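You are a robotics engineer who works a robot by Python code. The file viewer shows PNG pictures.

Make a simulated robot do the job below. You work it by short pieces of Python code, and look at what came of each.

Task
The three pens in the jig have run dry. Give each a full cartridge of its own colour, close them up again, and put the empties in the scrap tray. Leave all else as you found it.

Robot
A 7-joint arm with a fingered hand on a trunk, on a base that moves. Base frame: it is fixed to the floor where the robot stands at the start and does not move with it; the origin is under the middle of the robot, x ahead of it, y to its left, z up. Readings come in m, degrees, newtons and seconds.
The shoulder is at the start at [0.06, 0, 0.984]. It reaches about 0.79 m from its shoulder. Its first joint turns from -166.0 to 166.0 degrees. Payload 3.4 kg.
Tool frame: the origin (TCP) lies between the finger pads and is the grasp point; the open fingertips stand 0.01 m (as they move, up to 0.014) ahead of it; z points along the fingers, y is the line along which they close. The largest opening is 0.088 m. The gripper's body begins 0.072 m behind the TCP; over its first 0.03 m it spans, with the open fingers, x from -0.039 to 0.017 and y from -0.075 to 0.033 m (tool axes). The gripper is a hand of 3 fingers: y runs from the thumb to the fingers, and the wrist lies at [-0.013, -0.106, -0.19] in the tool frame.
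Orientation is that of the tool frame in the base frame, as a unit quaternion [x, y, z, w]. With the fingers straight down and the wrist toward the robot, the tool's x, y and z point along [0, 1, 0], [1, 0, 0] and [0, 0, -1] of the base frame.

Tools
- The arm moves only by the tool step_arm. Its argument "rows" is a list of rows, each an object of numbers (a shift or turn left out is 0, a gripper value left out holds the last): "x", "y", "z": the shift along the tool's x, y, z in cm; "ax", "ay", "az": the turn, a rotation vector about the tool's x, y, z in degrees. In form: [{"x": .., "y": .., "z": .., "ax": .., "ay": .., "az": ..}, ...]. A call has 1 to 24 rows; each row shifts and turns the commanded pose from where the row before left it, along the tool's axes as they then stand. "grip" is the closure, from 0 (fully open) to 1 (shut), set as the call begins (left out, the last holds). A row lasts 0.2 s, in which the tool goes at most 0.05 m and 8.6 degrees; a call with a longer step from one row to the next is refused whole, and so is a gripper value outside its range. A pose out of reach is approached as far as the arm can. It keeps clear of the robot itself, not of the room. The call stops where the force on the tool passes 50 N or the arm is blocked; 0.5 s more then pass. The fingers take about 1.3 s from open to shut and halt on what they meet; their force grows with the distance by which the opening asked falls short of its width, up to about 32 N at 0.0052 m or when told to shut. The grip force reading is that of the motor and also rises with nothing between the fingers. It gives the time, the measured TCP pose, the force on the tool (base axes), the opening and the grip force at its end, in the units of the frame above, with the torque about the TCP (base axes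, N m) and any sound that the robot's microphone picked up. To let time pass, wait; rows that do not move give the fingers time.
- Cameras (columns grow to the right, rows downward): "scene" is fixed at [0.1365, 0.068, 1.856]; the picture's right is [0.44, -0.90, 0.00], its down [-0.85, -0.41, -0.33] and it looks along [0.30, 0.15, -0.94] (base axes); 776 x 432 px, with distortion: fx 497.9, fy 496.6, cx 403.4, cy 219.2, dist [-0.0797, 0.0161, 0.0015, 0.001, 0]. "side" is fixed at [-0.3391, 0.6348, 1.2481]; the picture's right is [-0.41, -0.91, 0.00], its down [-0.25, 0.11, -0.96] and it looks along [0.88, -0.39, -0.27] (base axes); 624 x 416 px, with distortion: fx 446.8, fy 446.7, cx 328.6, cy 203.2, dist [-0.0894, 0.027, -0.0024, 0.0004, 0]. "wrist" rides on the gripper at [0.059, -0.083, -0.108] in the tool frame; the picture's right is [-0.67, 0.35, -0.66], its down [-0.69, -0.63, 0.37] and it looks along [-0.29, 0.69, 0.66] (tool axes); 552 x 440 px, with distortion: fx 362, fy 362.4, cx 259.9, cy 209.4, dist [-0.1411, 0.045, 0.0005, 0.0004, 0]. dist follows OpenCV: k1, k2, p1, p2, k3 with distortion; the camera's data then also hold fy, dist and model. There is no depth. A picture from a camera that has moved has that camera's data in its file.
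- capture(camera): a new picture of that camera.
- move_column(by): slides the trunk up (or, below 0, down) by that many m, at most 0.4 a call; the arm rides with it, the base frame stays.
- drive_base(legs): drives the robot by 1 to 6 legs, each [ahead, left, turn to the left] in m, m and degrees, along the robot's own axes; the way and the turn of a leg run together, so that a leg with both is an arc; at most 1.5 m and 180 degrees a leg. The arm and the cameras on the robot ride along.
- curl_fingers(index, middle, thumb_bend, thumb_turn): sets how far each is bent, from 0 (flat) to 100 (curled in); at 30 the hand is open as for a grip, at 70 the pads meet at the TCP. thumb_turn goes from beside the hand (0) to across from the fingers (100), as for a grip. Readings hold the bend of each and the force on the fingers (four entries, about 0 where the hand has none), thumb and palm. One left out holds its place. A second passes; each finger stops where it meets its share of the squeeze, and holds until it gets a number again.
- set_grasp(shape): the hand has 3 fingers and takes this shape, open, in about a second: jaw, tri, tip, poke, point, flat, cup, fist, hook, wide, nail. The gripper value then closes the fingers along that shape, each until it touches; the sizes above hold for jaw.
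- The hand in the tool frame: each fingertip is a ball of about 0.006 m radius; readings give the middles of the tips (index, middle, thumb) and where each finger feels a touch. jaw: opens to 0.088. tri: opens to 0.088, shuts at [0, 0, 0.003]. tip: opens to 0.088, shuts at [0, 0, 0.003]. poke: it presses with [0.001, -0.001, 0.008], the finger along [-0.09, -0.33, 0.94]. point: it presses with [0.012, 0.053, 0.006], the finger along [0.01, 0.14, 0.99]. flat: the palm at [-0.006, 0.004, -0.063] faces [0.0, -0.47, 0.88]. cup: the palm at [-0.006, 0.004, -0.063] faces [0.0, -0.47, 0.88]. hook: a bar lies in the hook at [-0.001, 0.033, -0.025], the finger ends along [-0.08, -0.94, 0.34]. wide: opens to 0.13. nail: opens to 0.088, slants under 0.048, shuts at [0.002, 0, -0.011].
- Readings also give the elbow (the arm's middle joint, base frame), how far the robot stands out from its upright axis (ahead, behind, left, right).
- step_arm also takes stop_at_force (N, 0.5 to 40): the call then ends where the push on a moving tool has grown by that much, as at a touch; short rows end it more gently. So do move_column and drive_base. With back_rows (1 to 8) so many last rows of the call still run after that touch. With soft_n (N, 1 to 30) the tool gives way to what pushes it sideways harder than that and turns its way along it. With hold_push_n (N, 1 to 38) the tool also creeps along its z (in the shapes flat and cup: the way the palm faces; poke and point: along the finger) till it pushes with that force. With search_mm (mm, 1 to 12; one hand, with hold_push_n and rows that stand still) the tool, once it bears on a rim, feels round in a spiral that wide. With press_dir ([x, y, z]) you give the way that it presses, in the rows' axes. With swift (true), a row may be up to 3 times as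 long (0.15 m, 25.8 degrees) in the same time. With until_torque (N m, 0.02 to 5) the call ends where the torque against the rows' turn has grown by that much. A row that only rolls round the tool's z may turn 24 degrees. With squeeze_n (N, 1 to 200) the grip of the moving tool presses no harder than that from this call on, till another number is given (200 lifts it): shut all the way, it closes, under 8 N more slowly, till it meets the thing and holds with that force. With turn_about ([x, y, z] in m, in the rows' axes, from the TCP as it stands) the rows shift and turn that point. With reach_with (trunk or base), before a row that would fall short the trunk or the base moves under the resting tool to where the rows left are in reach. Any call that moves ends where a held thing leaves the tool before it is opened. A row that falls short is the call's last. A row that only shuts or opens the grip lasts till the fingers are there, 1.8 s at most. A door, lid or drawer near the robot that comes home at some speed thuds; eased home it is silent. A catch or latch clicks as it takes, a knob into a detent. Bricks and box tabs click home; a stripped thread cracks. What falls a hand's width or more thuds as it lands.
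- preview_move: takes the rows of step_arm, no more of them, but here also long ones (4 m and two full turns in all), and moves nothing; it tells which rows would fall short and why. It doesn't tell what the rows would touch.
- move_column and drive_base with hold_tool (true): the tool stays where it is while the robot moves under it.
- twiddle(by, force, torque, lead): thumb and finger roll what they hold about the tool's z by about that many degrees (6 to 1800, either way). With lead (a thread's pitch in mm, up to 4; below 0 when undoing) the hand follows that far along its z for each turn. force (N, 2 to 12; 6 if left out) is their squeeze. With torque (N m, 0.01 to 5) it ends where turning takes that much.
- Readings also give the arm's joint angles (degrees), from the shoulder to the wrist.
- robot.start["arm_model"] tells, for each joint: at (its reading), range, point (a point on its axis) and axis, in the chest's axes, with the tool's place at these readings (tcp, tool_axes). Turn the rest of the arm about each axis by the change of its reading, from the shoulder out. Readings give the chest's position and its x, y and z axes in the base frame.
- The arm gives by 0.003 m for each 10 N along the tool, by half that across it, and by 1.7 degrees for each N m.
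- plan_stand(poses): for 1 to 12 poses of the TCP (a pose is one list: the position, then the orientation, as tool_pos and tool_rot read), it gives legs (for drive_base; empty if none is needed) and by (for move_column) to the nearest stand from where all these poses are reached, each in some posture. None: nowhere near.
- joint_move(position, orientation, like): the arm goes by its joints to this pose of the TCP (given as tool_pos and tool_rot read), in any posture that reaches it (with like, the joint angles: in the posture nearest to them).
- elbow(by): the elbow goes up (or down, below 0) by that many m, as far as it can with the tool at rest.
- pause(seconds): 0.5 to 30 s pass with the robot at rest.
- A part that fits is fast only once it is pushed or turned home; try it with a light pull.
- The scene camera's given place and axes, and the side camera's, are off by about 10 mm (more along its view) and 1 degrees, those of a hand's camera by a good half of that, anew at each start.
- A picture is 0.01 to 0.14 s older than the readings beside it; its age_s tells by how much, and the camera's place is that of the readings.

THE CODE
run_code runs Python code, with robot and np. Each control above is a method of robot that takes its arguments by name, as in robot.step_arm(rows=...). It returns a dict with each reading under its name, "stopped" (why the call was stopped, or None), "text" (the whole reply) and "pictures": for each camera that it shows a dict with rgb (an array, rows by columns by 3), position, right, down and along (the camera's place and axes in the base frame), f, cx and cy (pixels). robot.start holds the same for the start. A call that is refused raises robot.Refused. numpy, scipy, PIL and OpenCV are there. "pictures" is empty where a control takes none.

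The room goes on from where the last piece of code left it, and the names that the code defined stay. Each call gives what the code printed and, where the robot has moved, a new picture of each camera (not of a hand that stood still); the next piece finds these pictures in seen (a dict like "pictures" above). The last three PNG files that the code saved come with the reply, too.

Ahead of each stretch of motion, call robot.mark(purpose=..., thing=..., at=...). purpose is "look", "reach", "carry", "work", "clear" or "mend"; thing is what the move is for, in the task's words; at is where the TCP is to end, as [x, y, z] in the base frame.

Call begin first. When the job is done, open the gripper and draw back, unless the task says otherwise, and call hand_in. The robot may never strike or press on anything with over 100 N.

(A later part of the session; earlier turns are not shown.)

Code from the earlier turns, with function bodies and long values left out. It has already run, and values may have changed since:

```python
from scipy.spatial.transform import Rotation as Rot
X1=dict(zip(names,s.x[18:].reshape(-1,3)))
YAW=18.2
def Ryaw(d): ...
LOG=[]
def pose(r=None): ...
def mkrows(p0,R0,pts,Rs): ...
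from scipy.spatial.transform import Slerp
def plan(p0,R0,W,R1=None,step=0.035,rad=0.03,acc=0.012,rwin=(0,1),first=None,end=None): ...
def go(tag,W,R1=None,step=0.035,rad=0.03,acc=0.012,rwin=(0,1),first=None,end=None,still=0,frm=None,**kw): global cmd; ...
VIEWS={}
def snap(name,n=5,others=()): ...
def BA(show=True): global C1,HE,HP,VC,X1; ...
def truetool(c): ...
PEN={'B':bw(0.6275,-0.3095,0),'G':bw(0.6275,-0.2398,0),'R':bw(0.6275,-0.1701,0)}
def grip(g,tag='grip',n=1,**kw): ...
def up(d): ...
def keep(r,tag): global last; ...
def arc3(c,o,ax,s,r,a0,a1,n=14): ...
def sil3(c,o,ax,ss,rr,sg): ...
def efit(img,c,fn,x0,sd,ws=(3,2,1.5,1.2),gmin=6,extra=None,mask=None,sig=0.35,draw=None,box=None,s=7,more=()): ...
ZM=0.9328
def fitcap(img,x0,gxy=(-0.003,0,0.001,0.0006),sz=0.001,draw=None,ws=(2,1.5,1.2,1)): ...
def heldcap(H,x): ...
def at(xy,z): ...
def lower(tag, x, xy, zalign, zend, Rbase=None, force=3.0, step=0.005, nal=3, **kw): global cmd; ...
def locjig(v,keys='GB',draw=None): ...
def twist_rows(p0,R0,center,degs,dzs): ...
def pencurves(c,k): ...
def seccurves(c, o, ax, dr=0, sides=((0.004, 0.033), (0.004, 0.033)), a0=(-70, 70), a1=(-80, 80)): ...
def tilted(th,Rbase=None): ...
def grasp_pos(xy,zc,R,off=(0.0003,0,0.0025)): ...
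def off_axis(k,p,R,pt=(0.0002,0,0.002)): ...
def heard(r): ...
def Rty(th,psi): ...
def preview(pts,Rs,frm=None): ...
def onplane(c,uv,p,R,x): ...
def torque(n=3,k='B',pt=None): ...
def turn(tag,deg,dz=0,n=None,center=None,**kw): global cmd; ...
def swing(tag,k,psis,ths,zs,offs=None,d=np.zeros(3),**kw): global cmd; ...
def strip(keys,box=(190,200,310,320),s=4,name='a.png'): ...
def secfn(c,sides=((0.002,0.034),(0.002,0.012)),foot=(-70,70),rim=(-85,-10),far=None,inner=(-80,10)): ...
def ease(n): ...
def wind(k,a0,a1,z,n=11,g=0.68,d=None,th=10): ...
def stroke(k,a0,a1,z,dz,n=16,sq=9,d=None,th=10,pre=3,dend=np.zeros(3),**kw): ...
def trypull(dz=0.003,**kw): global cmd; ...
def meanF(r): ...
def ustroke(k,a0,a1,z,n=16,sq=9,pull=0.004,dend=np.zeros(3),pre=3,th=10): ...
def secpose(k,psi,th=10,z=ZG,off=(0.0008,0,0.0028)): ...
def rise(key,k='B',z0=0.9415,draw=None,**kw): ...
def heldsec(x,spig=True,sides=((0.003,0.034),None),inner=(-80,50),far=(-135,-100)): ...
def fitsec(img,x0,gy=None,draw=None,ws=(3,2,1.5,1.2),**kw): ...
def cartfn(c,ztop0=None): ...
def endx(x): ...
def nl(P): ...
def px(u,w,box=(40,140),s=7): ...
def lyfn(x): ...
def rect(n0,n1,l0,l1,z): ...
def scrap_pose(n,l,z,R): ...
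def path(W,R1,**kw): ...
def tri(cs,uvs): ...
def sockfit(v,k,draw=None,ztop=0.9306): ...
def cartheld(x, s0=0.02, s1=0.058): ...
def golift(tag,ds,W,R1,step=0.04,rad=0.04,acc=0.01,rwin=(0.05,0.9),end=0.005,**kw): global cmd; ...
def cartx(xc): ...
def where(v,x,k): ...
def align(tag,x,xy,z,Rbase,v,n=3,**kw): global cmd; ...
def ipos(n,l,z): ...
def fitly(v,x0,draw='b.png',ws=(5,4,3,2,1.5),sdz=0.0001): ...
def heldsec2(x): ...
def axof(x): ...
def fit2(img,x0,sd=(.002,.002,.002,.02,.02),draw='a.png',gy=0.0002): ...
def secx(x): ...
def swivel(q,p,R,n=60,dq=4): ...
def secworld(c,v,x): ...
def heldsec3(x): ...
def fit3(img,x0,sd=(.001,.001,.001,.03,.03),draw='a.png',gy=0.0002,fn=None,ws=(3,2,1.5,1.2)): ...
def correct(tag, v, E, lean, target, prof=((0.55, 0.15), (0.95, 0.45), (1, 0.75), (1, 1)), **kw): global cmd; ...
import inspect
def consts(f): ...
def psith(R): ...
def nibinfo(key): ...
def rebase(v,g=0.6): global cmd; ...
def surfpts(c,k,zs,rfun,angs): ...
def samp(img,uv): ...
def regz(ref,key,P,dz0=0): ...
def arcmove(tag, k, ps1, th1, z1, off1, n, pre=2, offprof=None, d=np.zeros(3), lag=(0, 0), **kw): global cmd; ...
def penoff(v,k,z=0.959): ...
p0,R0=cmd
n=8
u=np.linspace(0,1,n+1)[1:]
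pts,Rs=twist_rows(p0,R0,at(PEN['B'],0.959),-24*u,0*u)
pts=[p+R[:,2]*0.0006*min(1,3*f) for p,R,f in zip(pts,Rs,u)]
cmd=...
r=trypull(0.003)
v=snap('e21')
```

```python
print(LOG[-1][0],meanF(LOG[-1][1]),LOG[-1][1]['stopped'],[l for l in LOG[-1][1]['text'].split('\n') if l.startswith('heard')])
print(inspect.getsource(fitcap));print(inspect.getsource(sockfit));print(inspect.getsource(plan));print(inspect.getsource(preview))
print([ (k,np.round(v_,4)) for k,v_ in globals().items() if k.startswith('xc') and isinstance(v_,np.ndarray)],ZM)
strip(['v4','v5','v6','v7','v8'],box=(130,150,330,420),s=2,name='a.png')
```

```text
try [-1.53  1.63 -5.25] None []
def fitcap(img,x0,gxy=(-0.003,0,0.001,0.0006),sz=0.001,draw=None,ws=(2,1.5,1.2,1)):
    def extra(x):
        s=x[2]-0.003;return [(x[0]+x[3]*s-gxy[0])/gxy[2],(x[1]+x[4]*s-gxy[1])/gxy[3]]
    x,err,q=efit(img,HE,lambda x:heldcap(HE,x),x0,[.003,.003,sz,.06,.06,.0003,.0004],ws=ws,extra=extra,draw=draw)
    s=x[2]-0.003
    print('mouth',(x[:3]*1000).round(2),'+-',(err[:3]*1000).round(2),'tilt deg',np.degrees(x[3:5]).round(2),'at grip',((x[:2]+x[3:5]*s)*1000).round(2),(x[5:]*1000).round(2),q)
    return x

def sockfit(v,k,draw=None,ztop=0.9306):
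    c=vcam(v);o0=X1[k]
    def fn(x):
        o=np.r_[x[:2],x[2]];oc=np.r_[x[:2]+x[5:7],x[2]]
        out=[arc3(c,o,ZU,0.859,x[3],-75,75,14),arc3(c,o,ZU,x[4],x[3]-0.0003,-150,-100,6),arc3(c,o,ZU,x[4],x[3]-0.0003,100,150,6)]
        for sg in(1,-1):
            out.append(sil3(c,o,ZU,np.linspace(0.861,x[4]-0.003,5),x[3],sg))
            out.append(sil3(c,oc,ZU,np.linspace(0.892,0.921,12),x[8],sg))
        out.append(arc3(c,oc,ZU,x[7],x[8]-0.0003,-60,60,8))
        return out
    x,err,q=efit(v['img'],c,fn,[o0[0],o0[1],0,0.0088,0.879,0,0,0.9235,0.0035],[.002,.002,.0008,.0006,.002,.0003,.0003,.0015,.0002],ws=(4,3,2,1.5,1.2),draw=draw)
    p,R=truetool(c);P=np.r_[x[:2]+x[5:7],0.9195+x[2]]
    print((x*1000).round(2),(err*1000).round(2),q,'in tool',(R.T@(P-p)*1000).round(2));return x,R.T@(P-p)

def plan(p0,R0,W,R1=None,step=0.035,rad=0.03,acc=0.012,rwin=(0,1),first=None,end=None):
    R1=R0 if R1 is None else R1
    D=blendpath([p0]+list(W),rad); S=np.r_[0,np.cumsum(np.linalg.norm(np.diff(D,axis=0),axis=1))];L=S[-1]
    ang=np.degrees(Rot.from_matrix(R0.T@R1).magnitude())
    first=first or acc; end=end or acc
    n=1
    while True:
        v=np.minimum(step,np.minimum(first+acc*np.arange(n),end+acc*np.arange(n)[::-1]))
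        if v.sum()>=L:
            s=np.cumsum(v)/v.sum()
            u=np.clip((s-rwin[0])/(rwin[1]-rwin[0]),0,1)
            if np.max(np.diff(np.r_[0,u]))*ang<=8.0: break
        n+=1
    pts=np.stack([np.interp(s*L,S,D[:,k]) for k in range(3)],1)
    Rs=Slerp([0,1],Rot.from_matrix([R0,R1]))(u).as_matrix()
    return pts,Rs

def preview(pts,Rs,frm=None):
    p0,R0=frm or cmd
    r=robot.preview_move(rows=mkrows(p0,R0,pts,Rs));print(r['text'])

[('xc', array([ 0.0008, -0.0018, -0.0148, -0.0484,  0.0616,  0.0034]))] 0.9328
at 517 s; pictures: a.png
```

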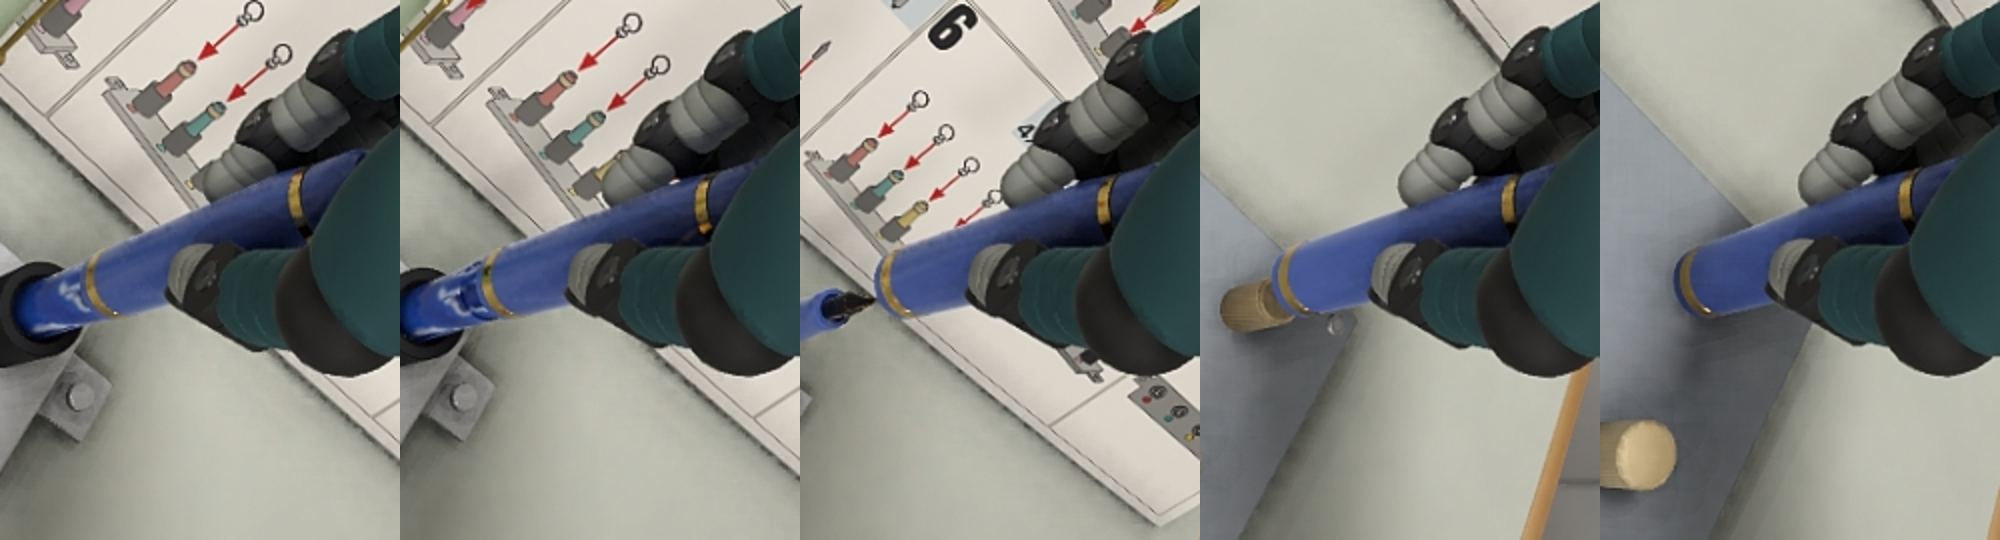

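```python
R0v=Ryaw(YAW);pg=X1['peg0']
p0,R0=cmd
W=[p0-R0[:,2]*0.03+[0,0,0.004],at((p0[:2]+pg[:2])/2+np.array([-0.02,0]),1.005),at(pg,0.99),at(pg,0.935)]
pts,Rs=plan(p0,R0,W,R0v,step=0.035,rad=0.03,acc=0.01,rwin=(0.06,0.8),first=0.004,end=0.006)
print(len(pts));preview(pts,Rs)
def bodyclear(pts,Rs,obs):
    # rough clearance of hand spheres to upright obstacles (xy, radius, top)
    S=[((0.005,0.03,0.003),0.007),((-0.009,0.03,0.003),0.007),((0,-0.03,0.002),0.007),((-0.003,0.035,-0.03),0.018),((0,-0.035,-0.03),0.012),((-0.005,0.01,-0.07),0.03),((-0.01,-0.04,-0.085),0.033),((-0.011,-0.07,-0.135),0.04),((-0.013,-0.106,-0.19),0.05),((0.059,-0.083,-0.108),0.025)]
    out={}
    for nm,(xy,rr,top) in obs.items():
        m=9
        for p,R in zip(pts,Rs):
            for c,s in S:
                q=p+R@np.array(c);dh=np.linalg.norm(q[:2]-np.array(xy)[:2])-rr;dz=q[2]-top
                d=(np.hypot(max(dh,0),dz) if dz>0 else dh)-s;m=min(m,d)
        out[nm]=round(m*1000,1)
    return out
OBS={'capPeg':(pg,0.012,0.946),'penB':(PEN['B'],0.007,1.002),'penG':(PEN['G'],0.012,1.02),'tall0':(X1['tall0'],0.008,0.906)}
print(bodyclear(pts,Rs,OBS))
robot.mark(purpose='reach',thing='blue pen cap',at=list(pts[-1]))
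rows=[dict(x=0)]*2+mkrows(p0,R0,pts,Rs)
print(len(rows))
```

```text
19
every row is in reach
fingertips at the last pose, as now bent (base frame): [[0.657, -0.291, 0.93], [0.661, -0.302, 0.93], [0.641, -0.302, 0.931]]
{'capPeg': np.float64(11.0), 'penB': np.float64(15.0), 'penG': np.float64(30.6), 'tall0': np.float64(62.8)}
21
at 517 s; pictures: scene, wrist, side
```

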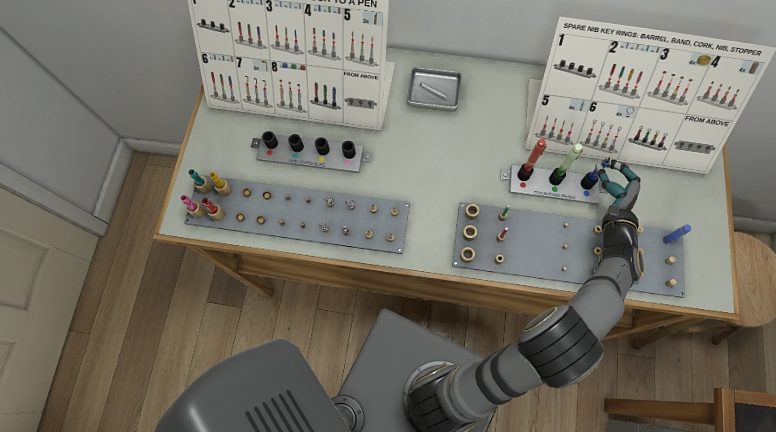

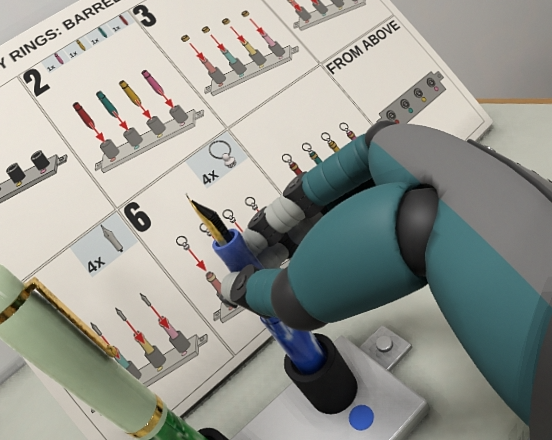

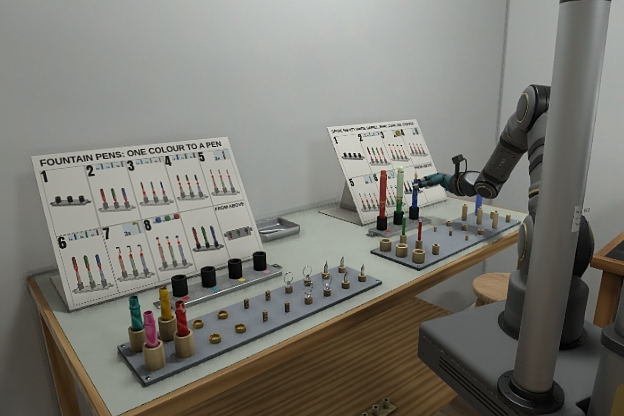

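```python
r=keep(robot.step_arm(rows=rows,grip=0.45),'toCap');cmd=[pts[-1],Rs[-1]];print(r['joint angles'])
v=snap('f1')
def capfree(v,x0,draw=None):
    x,err,q=efit(v['img'],HE,lambda x:heldcap(HE,x),x0,[.003,.003,.002,.03,.03,.0002,.0003],ws=(4,3,2,1.5,1.2,1),draw=draw)
    s=0.0485
    print('mouth',(x[:3]*1000).round(2),'+-',(err[:3]*1000).round(2),'tilt',np.degrees(x[3:5]).round(2),'at grip height',((x[:2]+x[3:5]*s)*1000).round(2),(x[5:]*1000).round(2),q);return x
xf=capfree(v,[0,0,0.935-0.859,0,0,0,0.007],draw='a.png')
```

```text
toCap | t 524.8 pos [0.6498, -0.296, 0.9326] F [-0.4, -0.3, 0.1] M [-0.01, 0.0, 0.01] gap 0.0463 gf 0.1 stop None []
[36.8, 49.4, -7.2, 48.2, 40.4, 66.4, -69.6]
mouth [-1.82  0.1  75.68] +- [0.39 0.58 1.48] tilt [-0.39 -0.14] at grip height [-2.16 -0.02] [-0.09  7.47] (94, 94, 0.2)
at 525 s; pictures: scene, wrist, side, a.png
```

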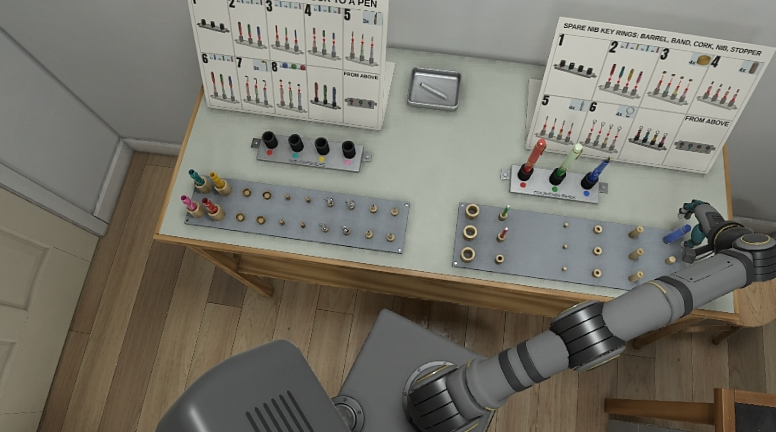

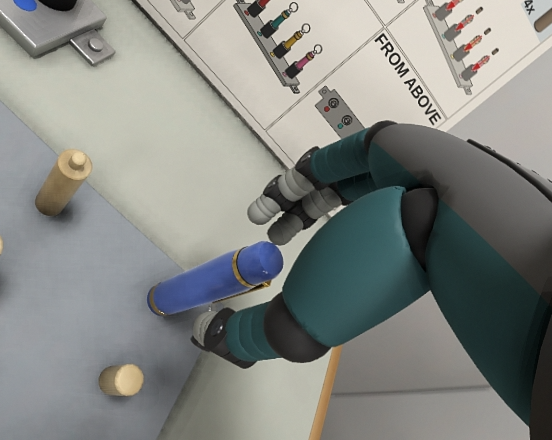

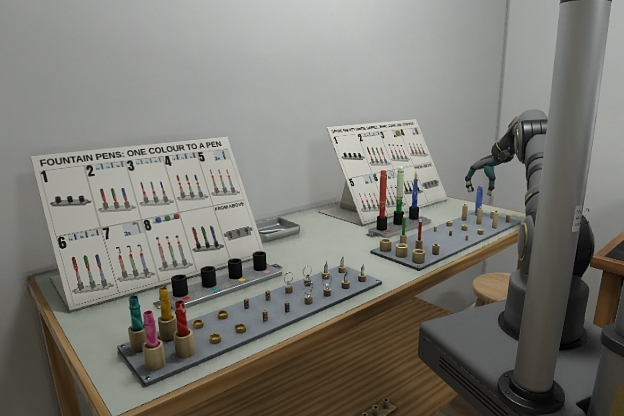

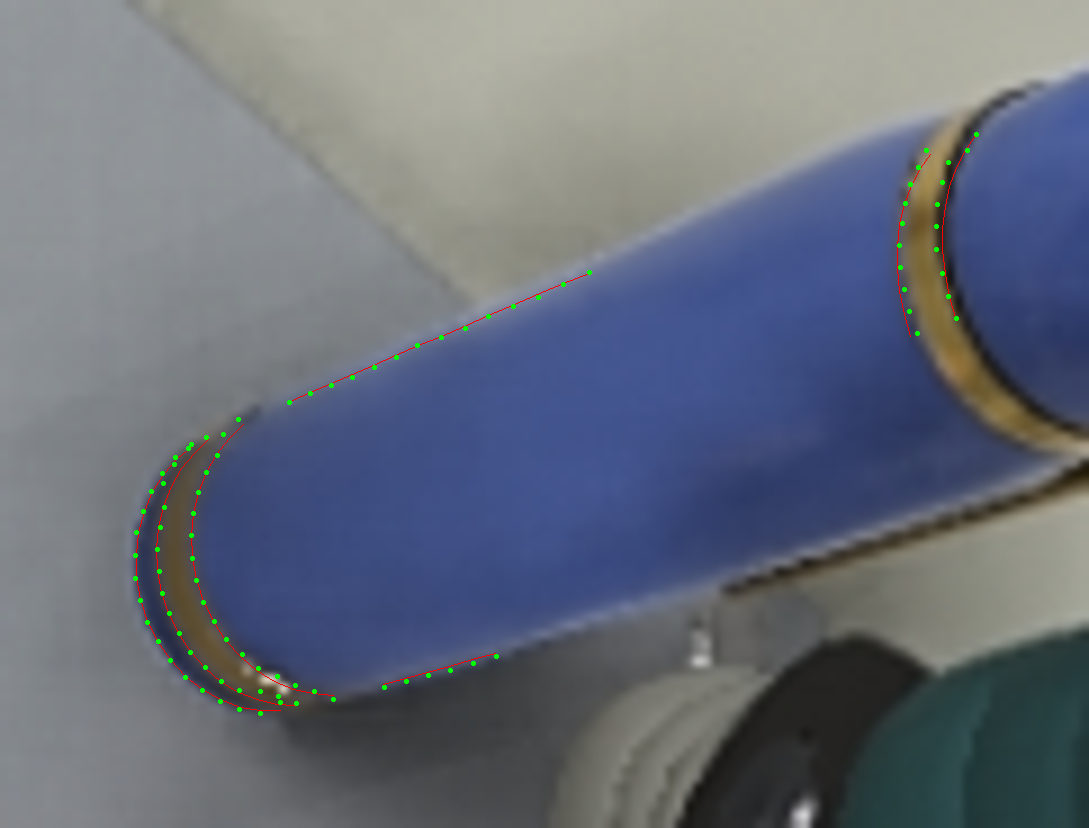

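```python
for k in ['v3','v4','v5','v6','v7','v8']:
    v=VIEWS[k];print(k,end=' ')
    z0=v['r']['tool_pos'][2]-0.9328 if k in('v3','v4') else 0.051
    try:
        x=fitcap(v['img'],[-0.002,0,z0,0,0,0,0.0075],gxy=(-0.002,0,0.002,0.002),ws=(4,3,2,1.5,1.2,1))
    except Exception as e: print(e)
    print('    ',v['r'].get('touch'))
```

```text
v3 mouth [ 1.43  2.37 86.01] +- [0.22 0.34 0.88] tilt deg [-0.5  -0.26] at grip [0.71 1.99] [-0.42  7.38] (94, 94, 0.29)
     None
v4 mouth [-2.3   0.06 50.74] +- [0.25 0.37 0.83] tilt deg [-0.06 -1.09] at grip [-2.35 -0.85] [-0.29  7.23] (94, 94, 0.23)
     [[0.003, 0.0081, 0.0027], [-0.0072, 0.0086, 0.0032], [0.0, -0.0084, 0.0025]]
v5 mouth [-1.5  -0.32 51.5 ] +- [0.24 0.37 0.83] tilt deg [-2.31 -0.3 ] at grip [-3.45 -0.58] [-0.21  7.17] (94, 94, 0.19)
     [[0.0024, 0.0071, 0.0038], [-0.0077, 0.0086, 0.0031], [-0.001, -0.0088, 0.0016]]
v6 mouth [-1.07 -0.54 51.5 ] +- [0.24 0.36 0.82] tilt deg [-3.01 -0.11] at grip [-3.62 -0.63] [-0.15  7.31] (94, 94, 0.14)
     [[0.0032, 0.0061, 0.003], [-0.0064, 0.0081, 0.0025], [-0.0011, -0.009, 0.0021]]
v7 mouth [-1.47  1.22 51.28] +- [0.25 0.39 0.84] tilt deg [-1.5  -2.35] at grip [-2.74 -0.76] [-0.28  4.98] (87, 94, 0.2)
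     [[0.0035, 0.0058, 0.0029], [-0.0077, 0.0085, 0.0029], [-0.0014, -0.0074, 0.0025]]
v8 mouth [-0.73 -0.28 51.66] +- [0.24 0.37 0.82] tilt deg [-3.28  0.01] at grip [-3.52 -0.28] [0.16 7.54] (93, 94, 0.15)
     [[0.0029, 0.007, 0.0025], [-0.0073, 0.0094, 0.0028], [0.0002, -0.0086, 0.0011]]
at 525 s; pictures: none, as the robot has not moved
```

```python
p0,R0=cmd
p1=p0+R0@np.array([0.0012,0.0006,0.0242])
robot.mark(purpose='reach',thing='blue pen cap',at=list(p1))
r=go('down',[p1],R0,step=0.009,acc=0.004,grip=0.6)
v=snap('f2');xf=capfree(v,[-0.003,-0.0005,0.0515,0,0,0,0.0074])
```

```text
down | t 526.2 pos [0.6495, -0.2961, 0.9093] F [0.8, 0.8, -0.7] M [0.0, 0.01, 0.01] gap 0.0349 gf 0.1 stop None []
   rows 5 err mm [-0.   1.  -1.5] rot err [ 0.14 -0.39 -0.22] q [36.9, 49.6, -6.4, 52.1, 41.0, 62.9, -72.2]
mouth [-3.24  0.34 53.76] +- [0.4  0.58 1.33] tilt [-0.41  0.78] at grip height [-3.58  1.01] [-0.31  7.4 ] (94, 94, 0.23)
at 526 s; pictures: scene, wrist, side
```

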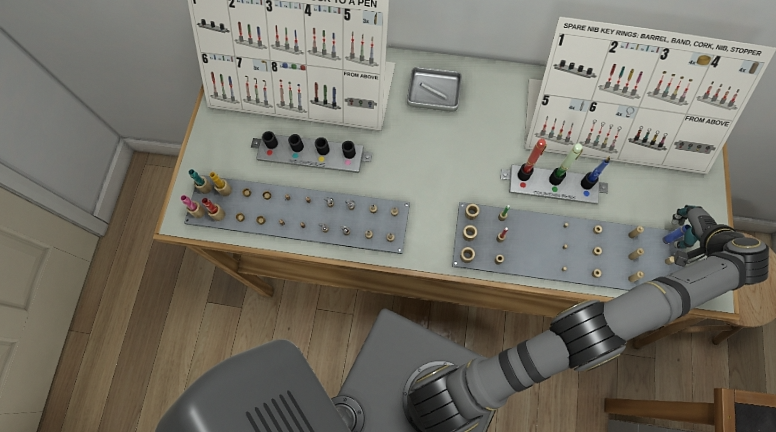

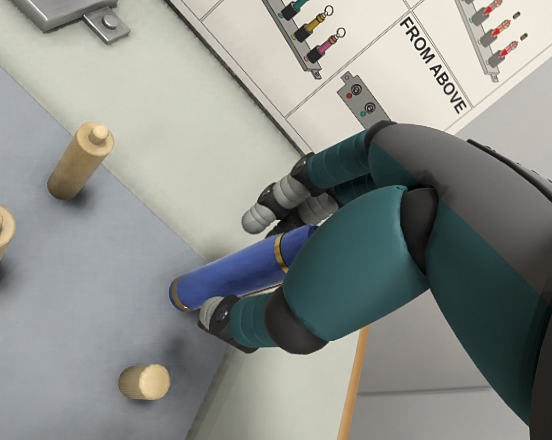

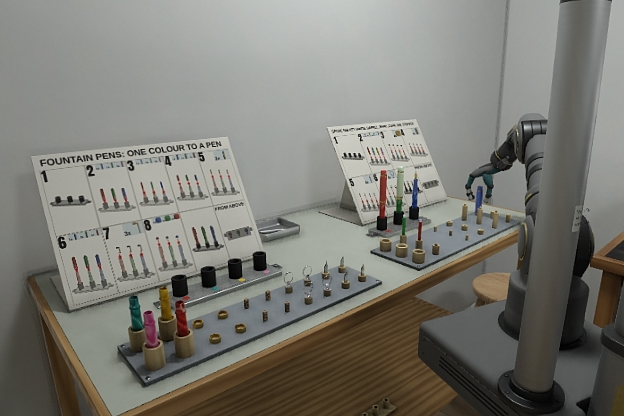

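```python
r=grip(1,squeeze_n=20);v=snap('f3');xf=fitcap(v['img'],[-0.003,-0.0005,0.052,0,0,0,0.0074],gxy=(-0.0033,-0.0005,0.001,0.0007))
R1=Ryaw(YAW)
pt=at(PEN['B'],1.010)-R1@xf[:3]
robot.mark(purpose='carry',thing='blue pen cap',at=list(at(PEN['B'],0.985)))
p0=cmd[0]
r=golift('toPen',[0.004,0.011,0.021,0.033],[at(p0[:2]*0.75+pt[:2]*0.25,1.05),at(p0[:2]*0.2+pt[:2]*0.8,1.075),pt],R1,step=0.035,rad=0.04,end=0.005)
v=snap('f4');locjig(v);xf=fitcap(v['img'],xf,gxy=(-0.0033,-0.0005,0.001,0.0007),draw='a.png');where(v,xf,'B')
```

```text
grip | t 527.7 pos [0.6496, -0.2959, 0.9095] F [0.8, 0.2, 0.9] M [-0.01, 0.01, 0.0] gap 0.012 gf 16.0 stop None ['mean force: [0.05, -0.08, 0.38]']
   tips [[0.005, 0.009, 0.0033], [-0.009, 0.0089, 0.0047], [-0.0002, -0.0168, 0.0039]] ff [0.4, 1.6, 0.0, 0.1, 1.7, 0.0]
mouth [-3.78 -0.6  52.87] +- [0.2  0.28 0.63] tilt deg [-0.2  -1.06] at grip [-3.95 -1.52] [0.26 7.42] (93, 94, 0.13)
toPen | t 531.2 pos [0.6936, -0.0936, 1.0598] F [0.7, -0.5, -0.2] M [-0.01, 0.03, 0.01] gap 0.0108 gf 14.0 stop None []
   rows 15 [[0.0051, 0.0062, 0.0023], [-0.01, 0.011, 0.0029], [0.0, -0.0127, 0.0018]] [5.9, 6.8, 0.1, 0.0, 11.6, 0.1] [12.6, 31.7, -8.3, 53.2, 28.0, 66.0, -41.0]
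loc [ 0.    1.98 -0.26 -0.03  0.01] (76, 96, 0.06) true [ 0.692  -0.0942  1.0606] true-cmd [-0.19  0.07 -2.27] [ 0.09 -0.17 -0.19]
mouth [-4.57 -1.9  52.56] +- [0.2  0.27 0.62] tilt deg [0.   1.18] at grip [-4.57 -0.87] [0.05 5.84] (87, 94, 0.28)
end off axis mm [-1.04 -1.01 67.03] lean deg [0.95 0.28]
at 531 s; pictures: scene, wrist, side, a.png
```

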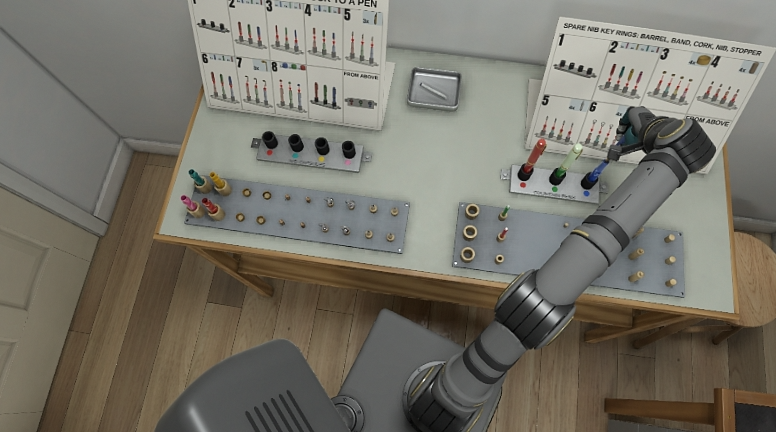

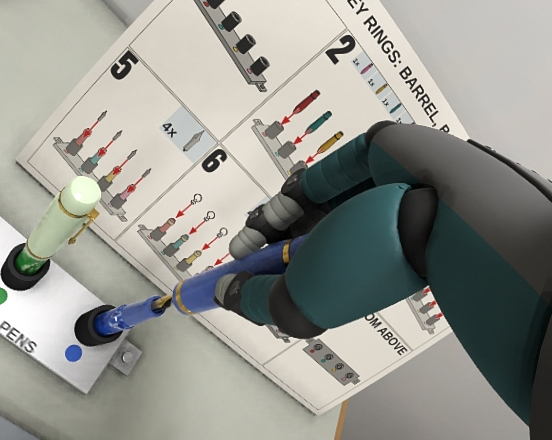

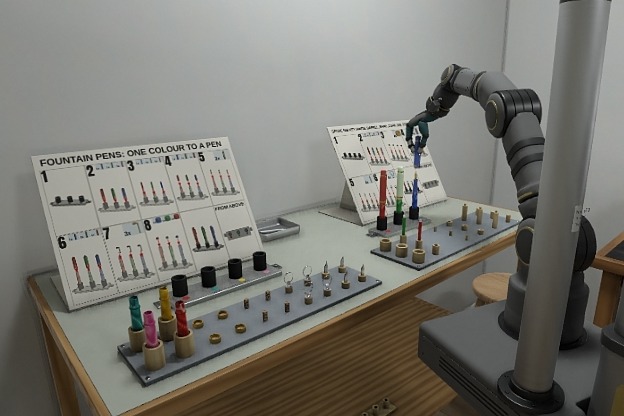

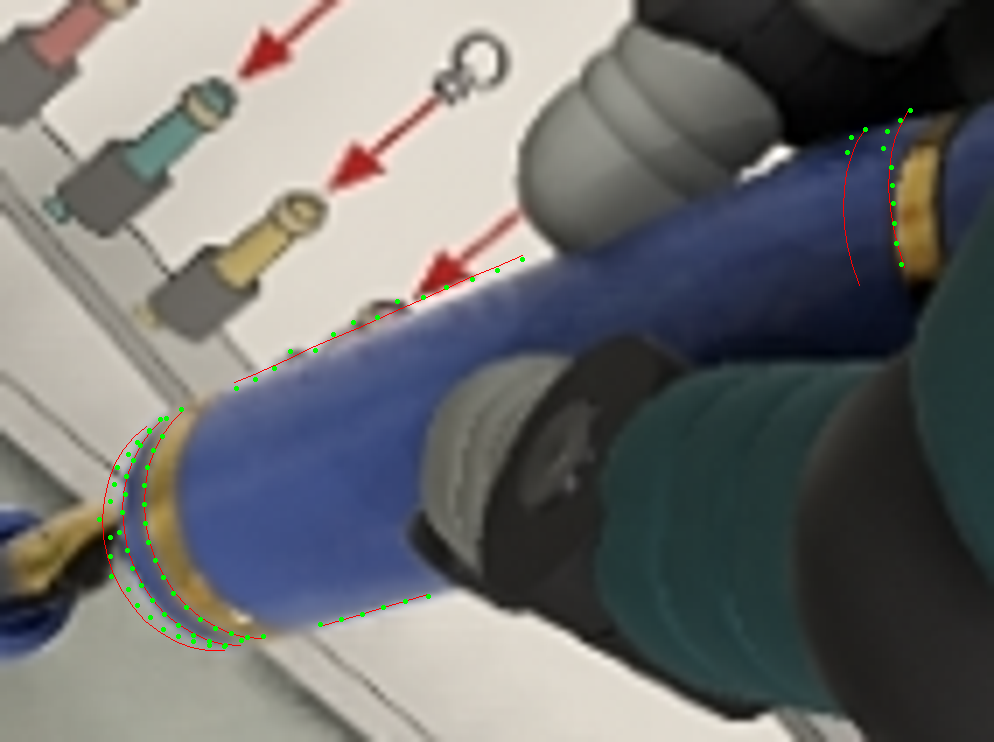

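```python
for z0 in (0.0485,0.050):
    xf=fitcap(v['img'],[-0.0038,-0.0008,z0,0,0,0,0.0074],gxy=(-0.0035,-0.0006,0.001,0.0007),draw='a.png',ws=(2.5,1.5,1.2,1));where(v,xf,'B')
```

```text
mouth [-4.26 -2.07 49.19] +- [0.19 0.27 0.61] tilt deg [-0.4   0.87] at grip [-4.58 -1.38] [0.13 7.2 ] (94, 94, 0.21)
end off axis mm [-1.32 -0.77 70.4 ] lean deg [ 0.78 -0.21]
mouth [-4.43 -2.   49.54] +- [0.19 0.27 0.61] tilt deg [-0.12  1.42] at grip [-4.53 -0.84] [0.18 7.17] (91, 94, 0.17)
end off axis mm [-1.18 -0.91 70.05] lean deg [1.21 0.24]
at 531 s; pictures: a.png
```

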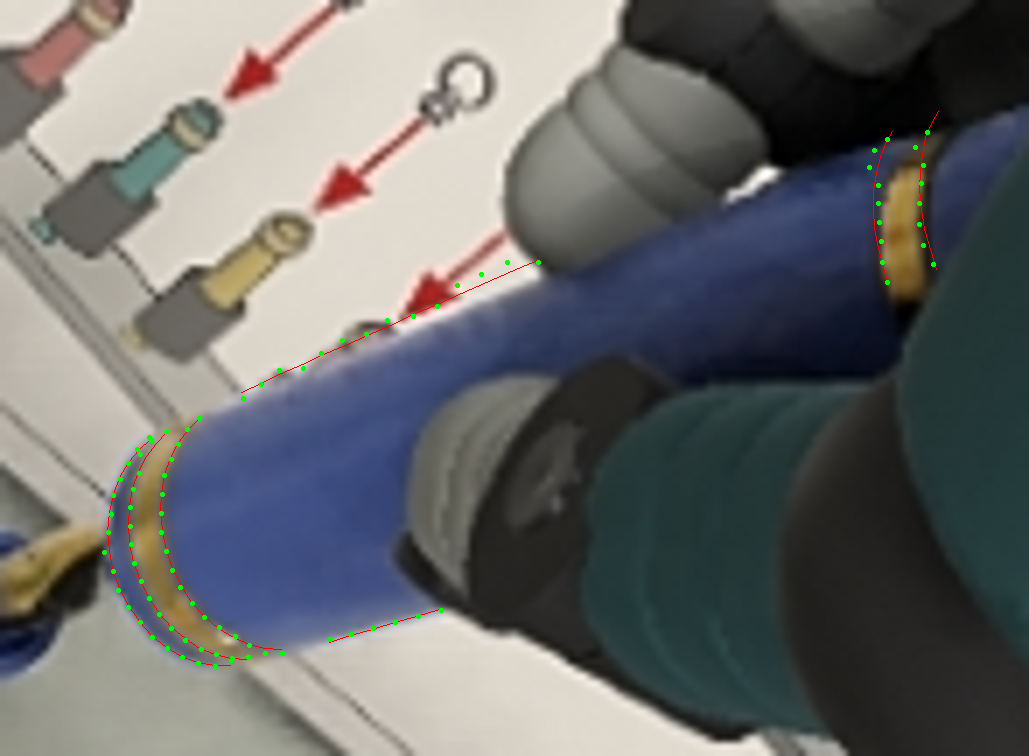

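```python
xf=np.array([-0.0043,-0.0020,0.0493,-0.005,0.010,0.0001,0.0072])
robot.mark(purpose='carry',thing='blue pen cap',at=list(at(PEN['B'],0.982)))
cmd=list(truetool(v['true']))
r=lower('overNib',xf,PEN['B'],1.002,0.980,Rbase=Ryaw(YAW),force=3,step=0.0075)
v=snap('f5');locjig(v);xf=fitcap(v['img'],xf,gxy=(-0.004,-0.0008,0.001,0.0007),draw='a.png');where(v,xf,'B')
```

```text
overNib | t 533.2 pos [0.6949, -0.0917, 1.0297] F [-0.7, 0.4, 0.3] M [0.02, 0.0, 0.01] gap 0.0113 gf 14.3 stop None []
   err mm [2.1 1.5 0.4] ff [5.4, 6.9, 0.0, 0.0, 11.7, 0.0]
loc [ 1.35  1.5   0.77 -0.01  0.01] (85, 96, 0.06) true [ 0.6929 -0.0932  1.0308] true-cmd [0.12 0.06 1.47] [0.23 0.45 0.3 ]
mouth [-4.59 -2.04 49.86] +- [0.19 0.27 0.61] tilt deg [-1.11  0.96] at grip [-5.5  -1.25] [-0.28  7.15] (93, 94, 0.17)
end off axis mm [-0.19 -0.03 39.89] lean deg [ 1.08 -0.88]
at 533 s; pictures: scene, wrist, side, a.png
```

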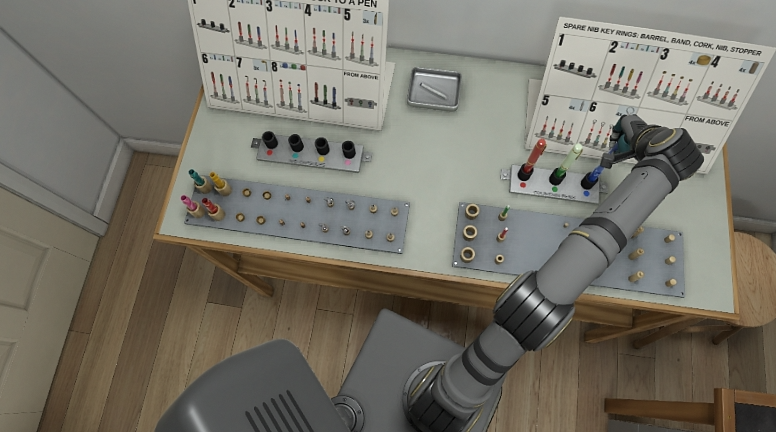

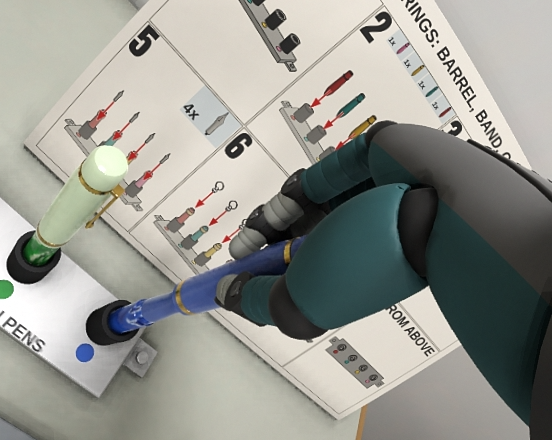

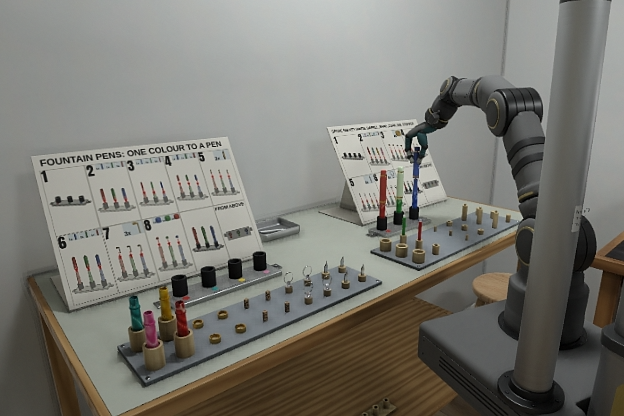

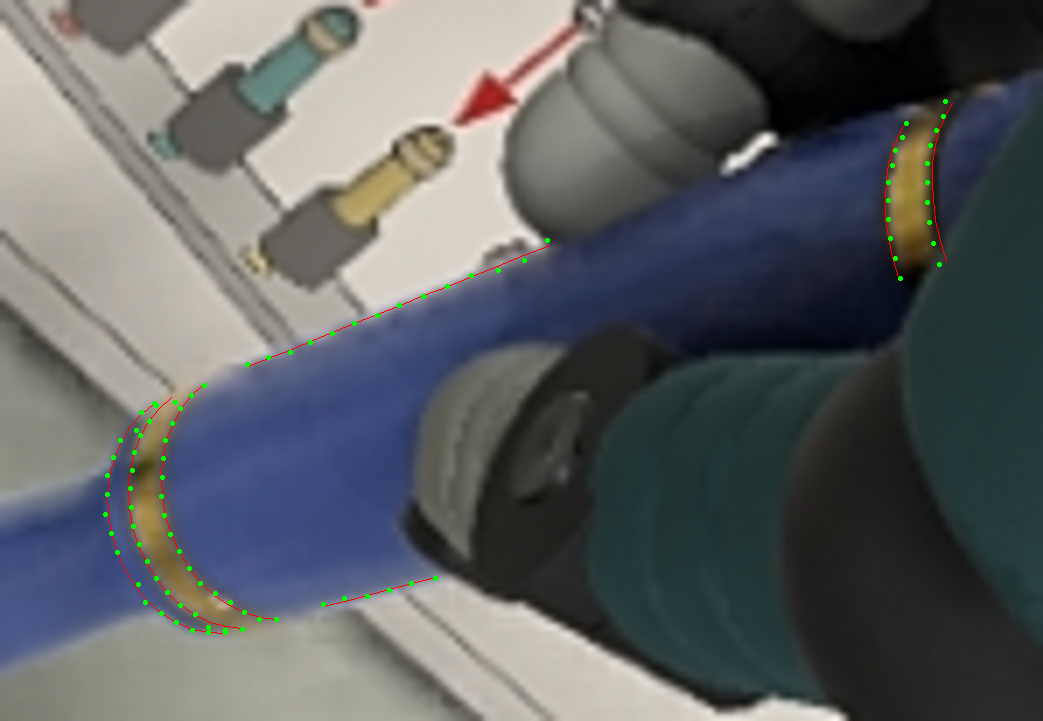

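```python
p,R=truetool(v['true']);E=p+R@xf[:3]
T=at(PEN['B'],0.9345)
r=correct('down',v,E,(0.6,-0.5),T,prof=((0.2,0.07),(0.5,0.17),(0.8,0.3),(1,0.44),(1,0.58),(1,0.72),(1,0.84),(1,0.93),(1,1)),stop_at_force=4)
v=snap('f6');locjig(v);xf=fitcap(v['img'],xf,gxy=(-0.0045,-0.0008,0.001,0.0007),draw='a.png');where(v,xf,'B')
```

```text
down | t 535.8 pos [0.6936, -0.0899, 0.9842] F [-1.0, 1.9, 0.0] M [0.0, 0.03, 0.0] gap 0.0056 gf 17.8 stop None []
   [3.7, 10.3, 0.1, 0.0, 13.1, 0.0] [[0.0024, -0.0039, -0.0003], [-0.0096, 0.006, 0.003], [-0.0012, -0.0087, 0.0072]]
loc [ 0.23  1.66 -0.39  0.01  0.01] (92, 96, 0.07) true [ 0.6917 -0.0915  0.985 ] true-cmd [-0.86  1.22  0.69] [-0.27 -0.15 -0.01]
mouth [-5.69 -2.47 50.69] +- [0.2  0.28 0.63] tilt deg [-0.71  0.86] at grip [-6.28 -1.75] [-0.3  5.8] (82, 94, 0.5)
end off axis mm [-0.77 -0.2  -6.6 ] lean deg [0.11 0.24]
at 536 s; pictures: scene, wrist, side, a.png
```

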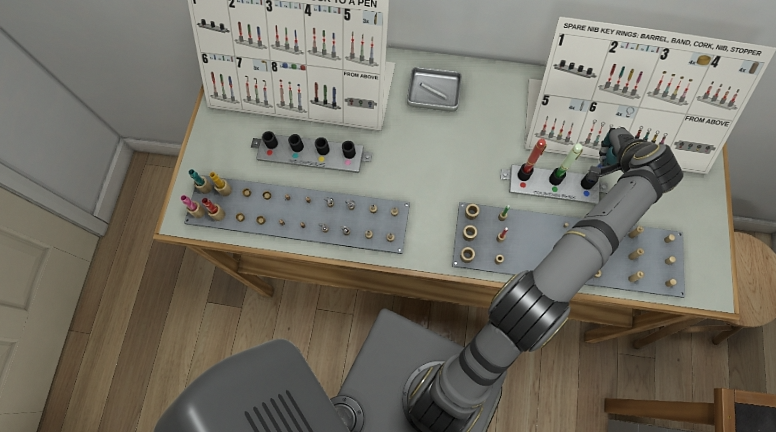

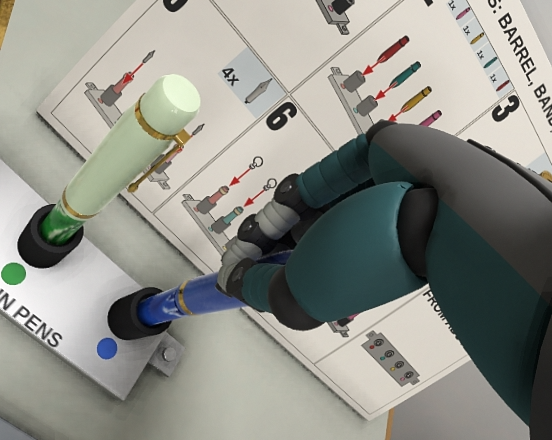

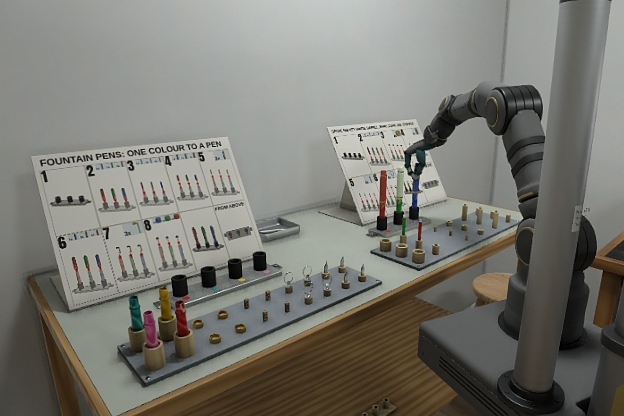

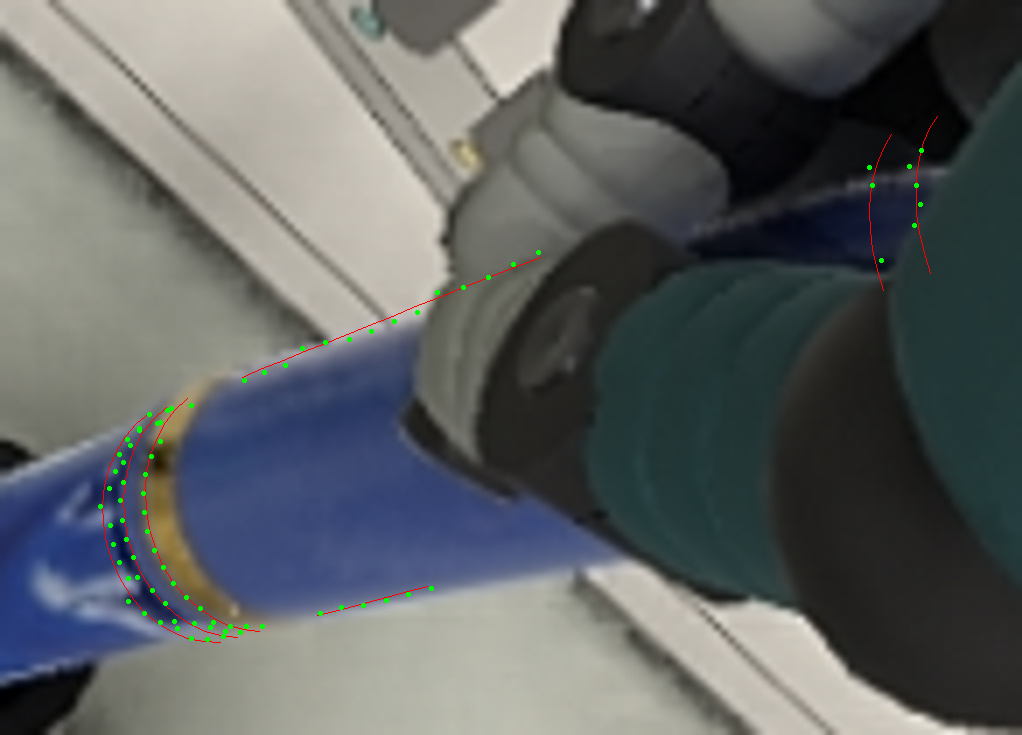

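```python
rebase(v,1.0)
Rv=Ryaw(YAW)
pc=grasp_pos(PEN['B'],0.984,Rv,(-0.0022,-0.0006,0.003))
robot.mark(purpose='mend',thing='blue pen cap',at=list(pc))
p0,R0=cmd
pts=[p0,p0,p0+(pc-p0)*0.5,pc];Rs=[R0,R0,Slerp([0,1],Rot.from_matrix([R0,Rv]))(0.5).as_matrix(),Rv]
r=keep(robot.step_arm(rows=mkrows(p0,R0,pts,Rs),grip=0.6),'regrip');cmd=[pc,Rv]
v=snap('f7');p,R=locjig(v);xf=capfree(v,[-0.002,-0.0006,p[2]-0.937,0,0,0,0.0074],draw='a.png');where(v,xf,'B')
```

```text
regrip | t 538.4 pos [0.6937, -0.0958, 0.9866] F [-0.3, 0.2, -0.3] M [0.01, 0.03, -0.01] gap 0.0334 gf 0.0 stop None []
loc [ 1.04  2.05 -0.27  0.01 -0.  ] (88, 96, 0.06) true [ 0.6935 -0.097   0.9869] true-cmd [ 0.8  -1.27 -0.06] [-0.07 -0.02 -0.35]
mouth [-1.16 -0.26 51.41] +- [0.39 0.58 1.32] tilt [0.17 0.74] at grip height [-1.01  0.36] [-0.41  5.14] (88, 94, 0.34)
end off axis mm [ 0.8  -0.25 -5.47] lean deg [0.63 0.46]
at 538 s; pictures: scene, wrist, side, a.png
```

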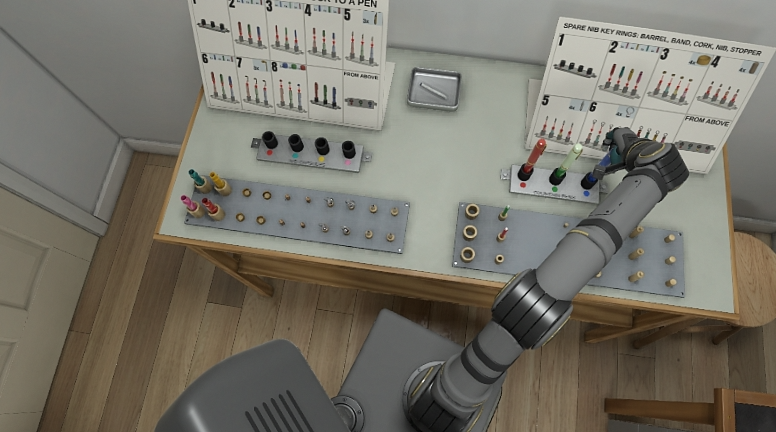

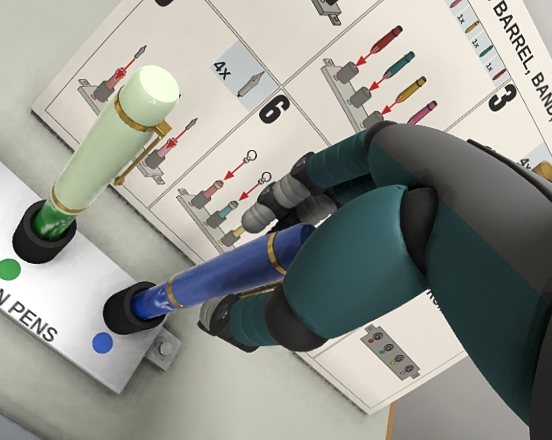

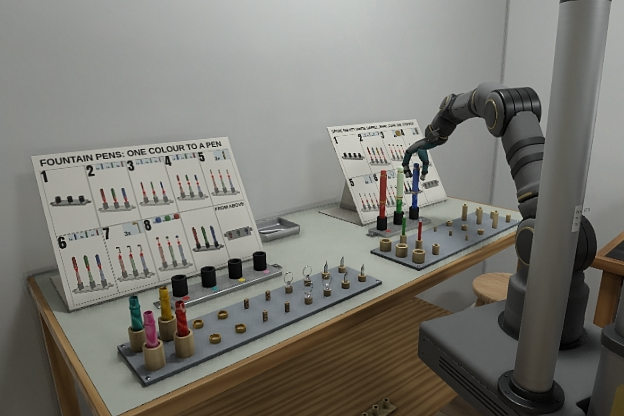

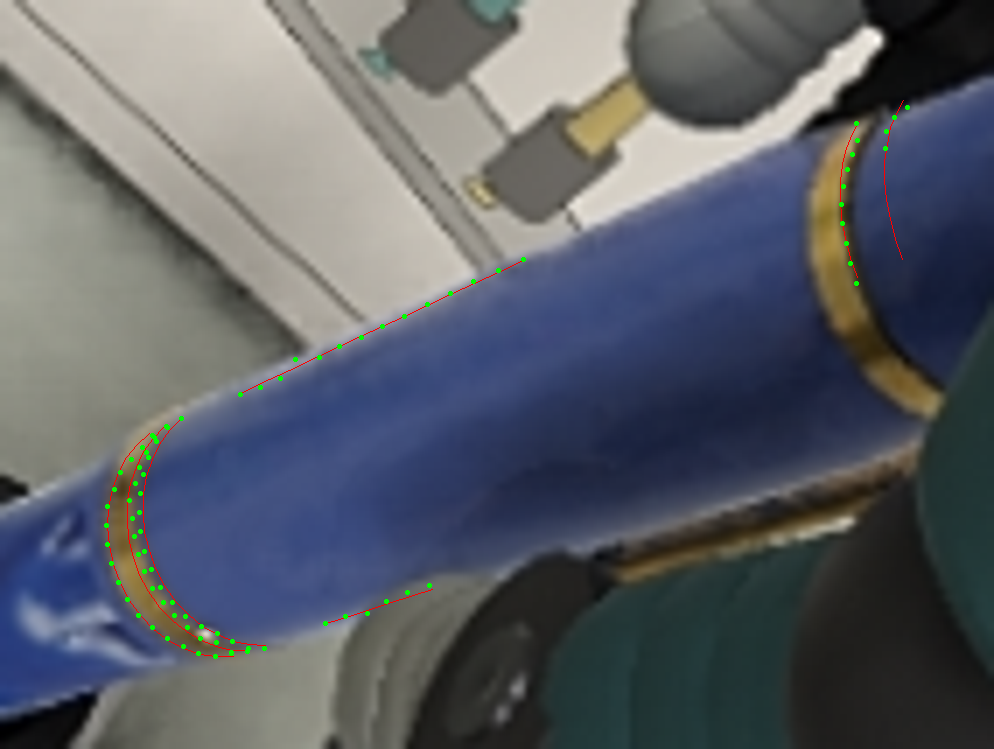

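```python
xf=capfree(v,[-0.0012,-0.0003,0.0543,0,0,0,0.0074],draw='a.png');where(v,xf,'B')
def capz(v,k,z0=0.9328,draw=None):
    c=v['true']
    def fn(x):
        o=at(PEN[k],x[2])+[x[0],x[1],0];ax=np.array([x[3],x[4],1.])
        zz=np.linspace(0.010,0.068,24);rr=np.interp(zz,[0,0.02,0.04,0.06,0.073],[.0088,.0089,.0089,.0086,.0082])
        return [arc3(c,o,ax,0.0029,.0088,-72,72,18),arc3(c,o,ax,0.0074,.0088,-72,72,18),arc3(c,o,ax,1.0067-ZM,.0081,-65,20,12),arc3(c,o,ax,1.0099-ZM,.0081,-65,20,12),sil3(c,o,ax,zz[:14],rr[:14],-1),sil3(c,o,ax,zz[:6],rr[:6],1)]
    x,err,q=efit(v['img'],c,fn,[0,0,z0,0,0],[.0003,.0003,.002,.008,.008],ws=(2.5,1.5,1.2,1),draw=draw)
    print('cap',((x[:3]-[0,0,0.9328])*1000).round(2),np.degrees(x[3:]).round(2),(err[:3]*1000).round(2),q);return x
capz(v,'B',draw='b.png');capz(VIEWS['v3'],'B');capz(VIEWS['v4'],'B');capz(VIEWS['v3'],'G');capz(v,'G')
strip(['v3','v4','f7'],box=(90,180,340,360),s=2,name='c.png')
```

```text
mouth [-1.85  0.96 57.08] +- [0.39 0.59 1.35] tilt [-0.71  1.52] at grip height [-2.45  2.25] [-0.22  7.1 ] (94, 94, 0.26)
end off axis mm [  2.18  -0.54 -11.14] lean deg [ 1.65 -0.13]
cap [ 0.47 -0.07  0.39] [ 0.33 -0.07] [0.23 0.08 0.46] (79, 80, 0.35)
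cap [ 0.55 -0.13 -1.15] [ 0.09 -0.03] [0.24 0.09 0.57] (80, 80, 0.4)
cap [ 0.4  -0.31 -0.92] [ 0.02 -0.57] [0.22 0.08 0.43] (80, 80, 0.29)
cap [ 0.33 -0.09 -1.06] [0.33 0.03] [0.2  0.12 0.61] (80, 80, 0.23)
cap [-0.02 -0.14  0.03] [ 0.15 -0.1 ] [0.18 0.1  0.5 ] (80, 80, 0.2)
at 538 s; pictures: a.png, b.png, c.png
```

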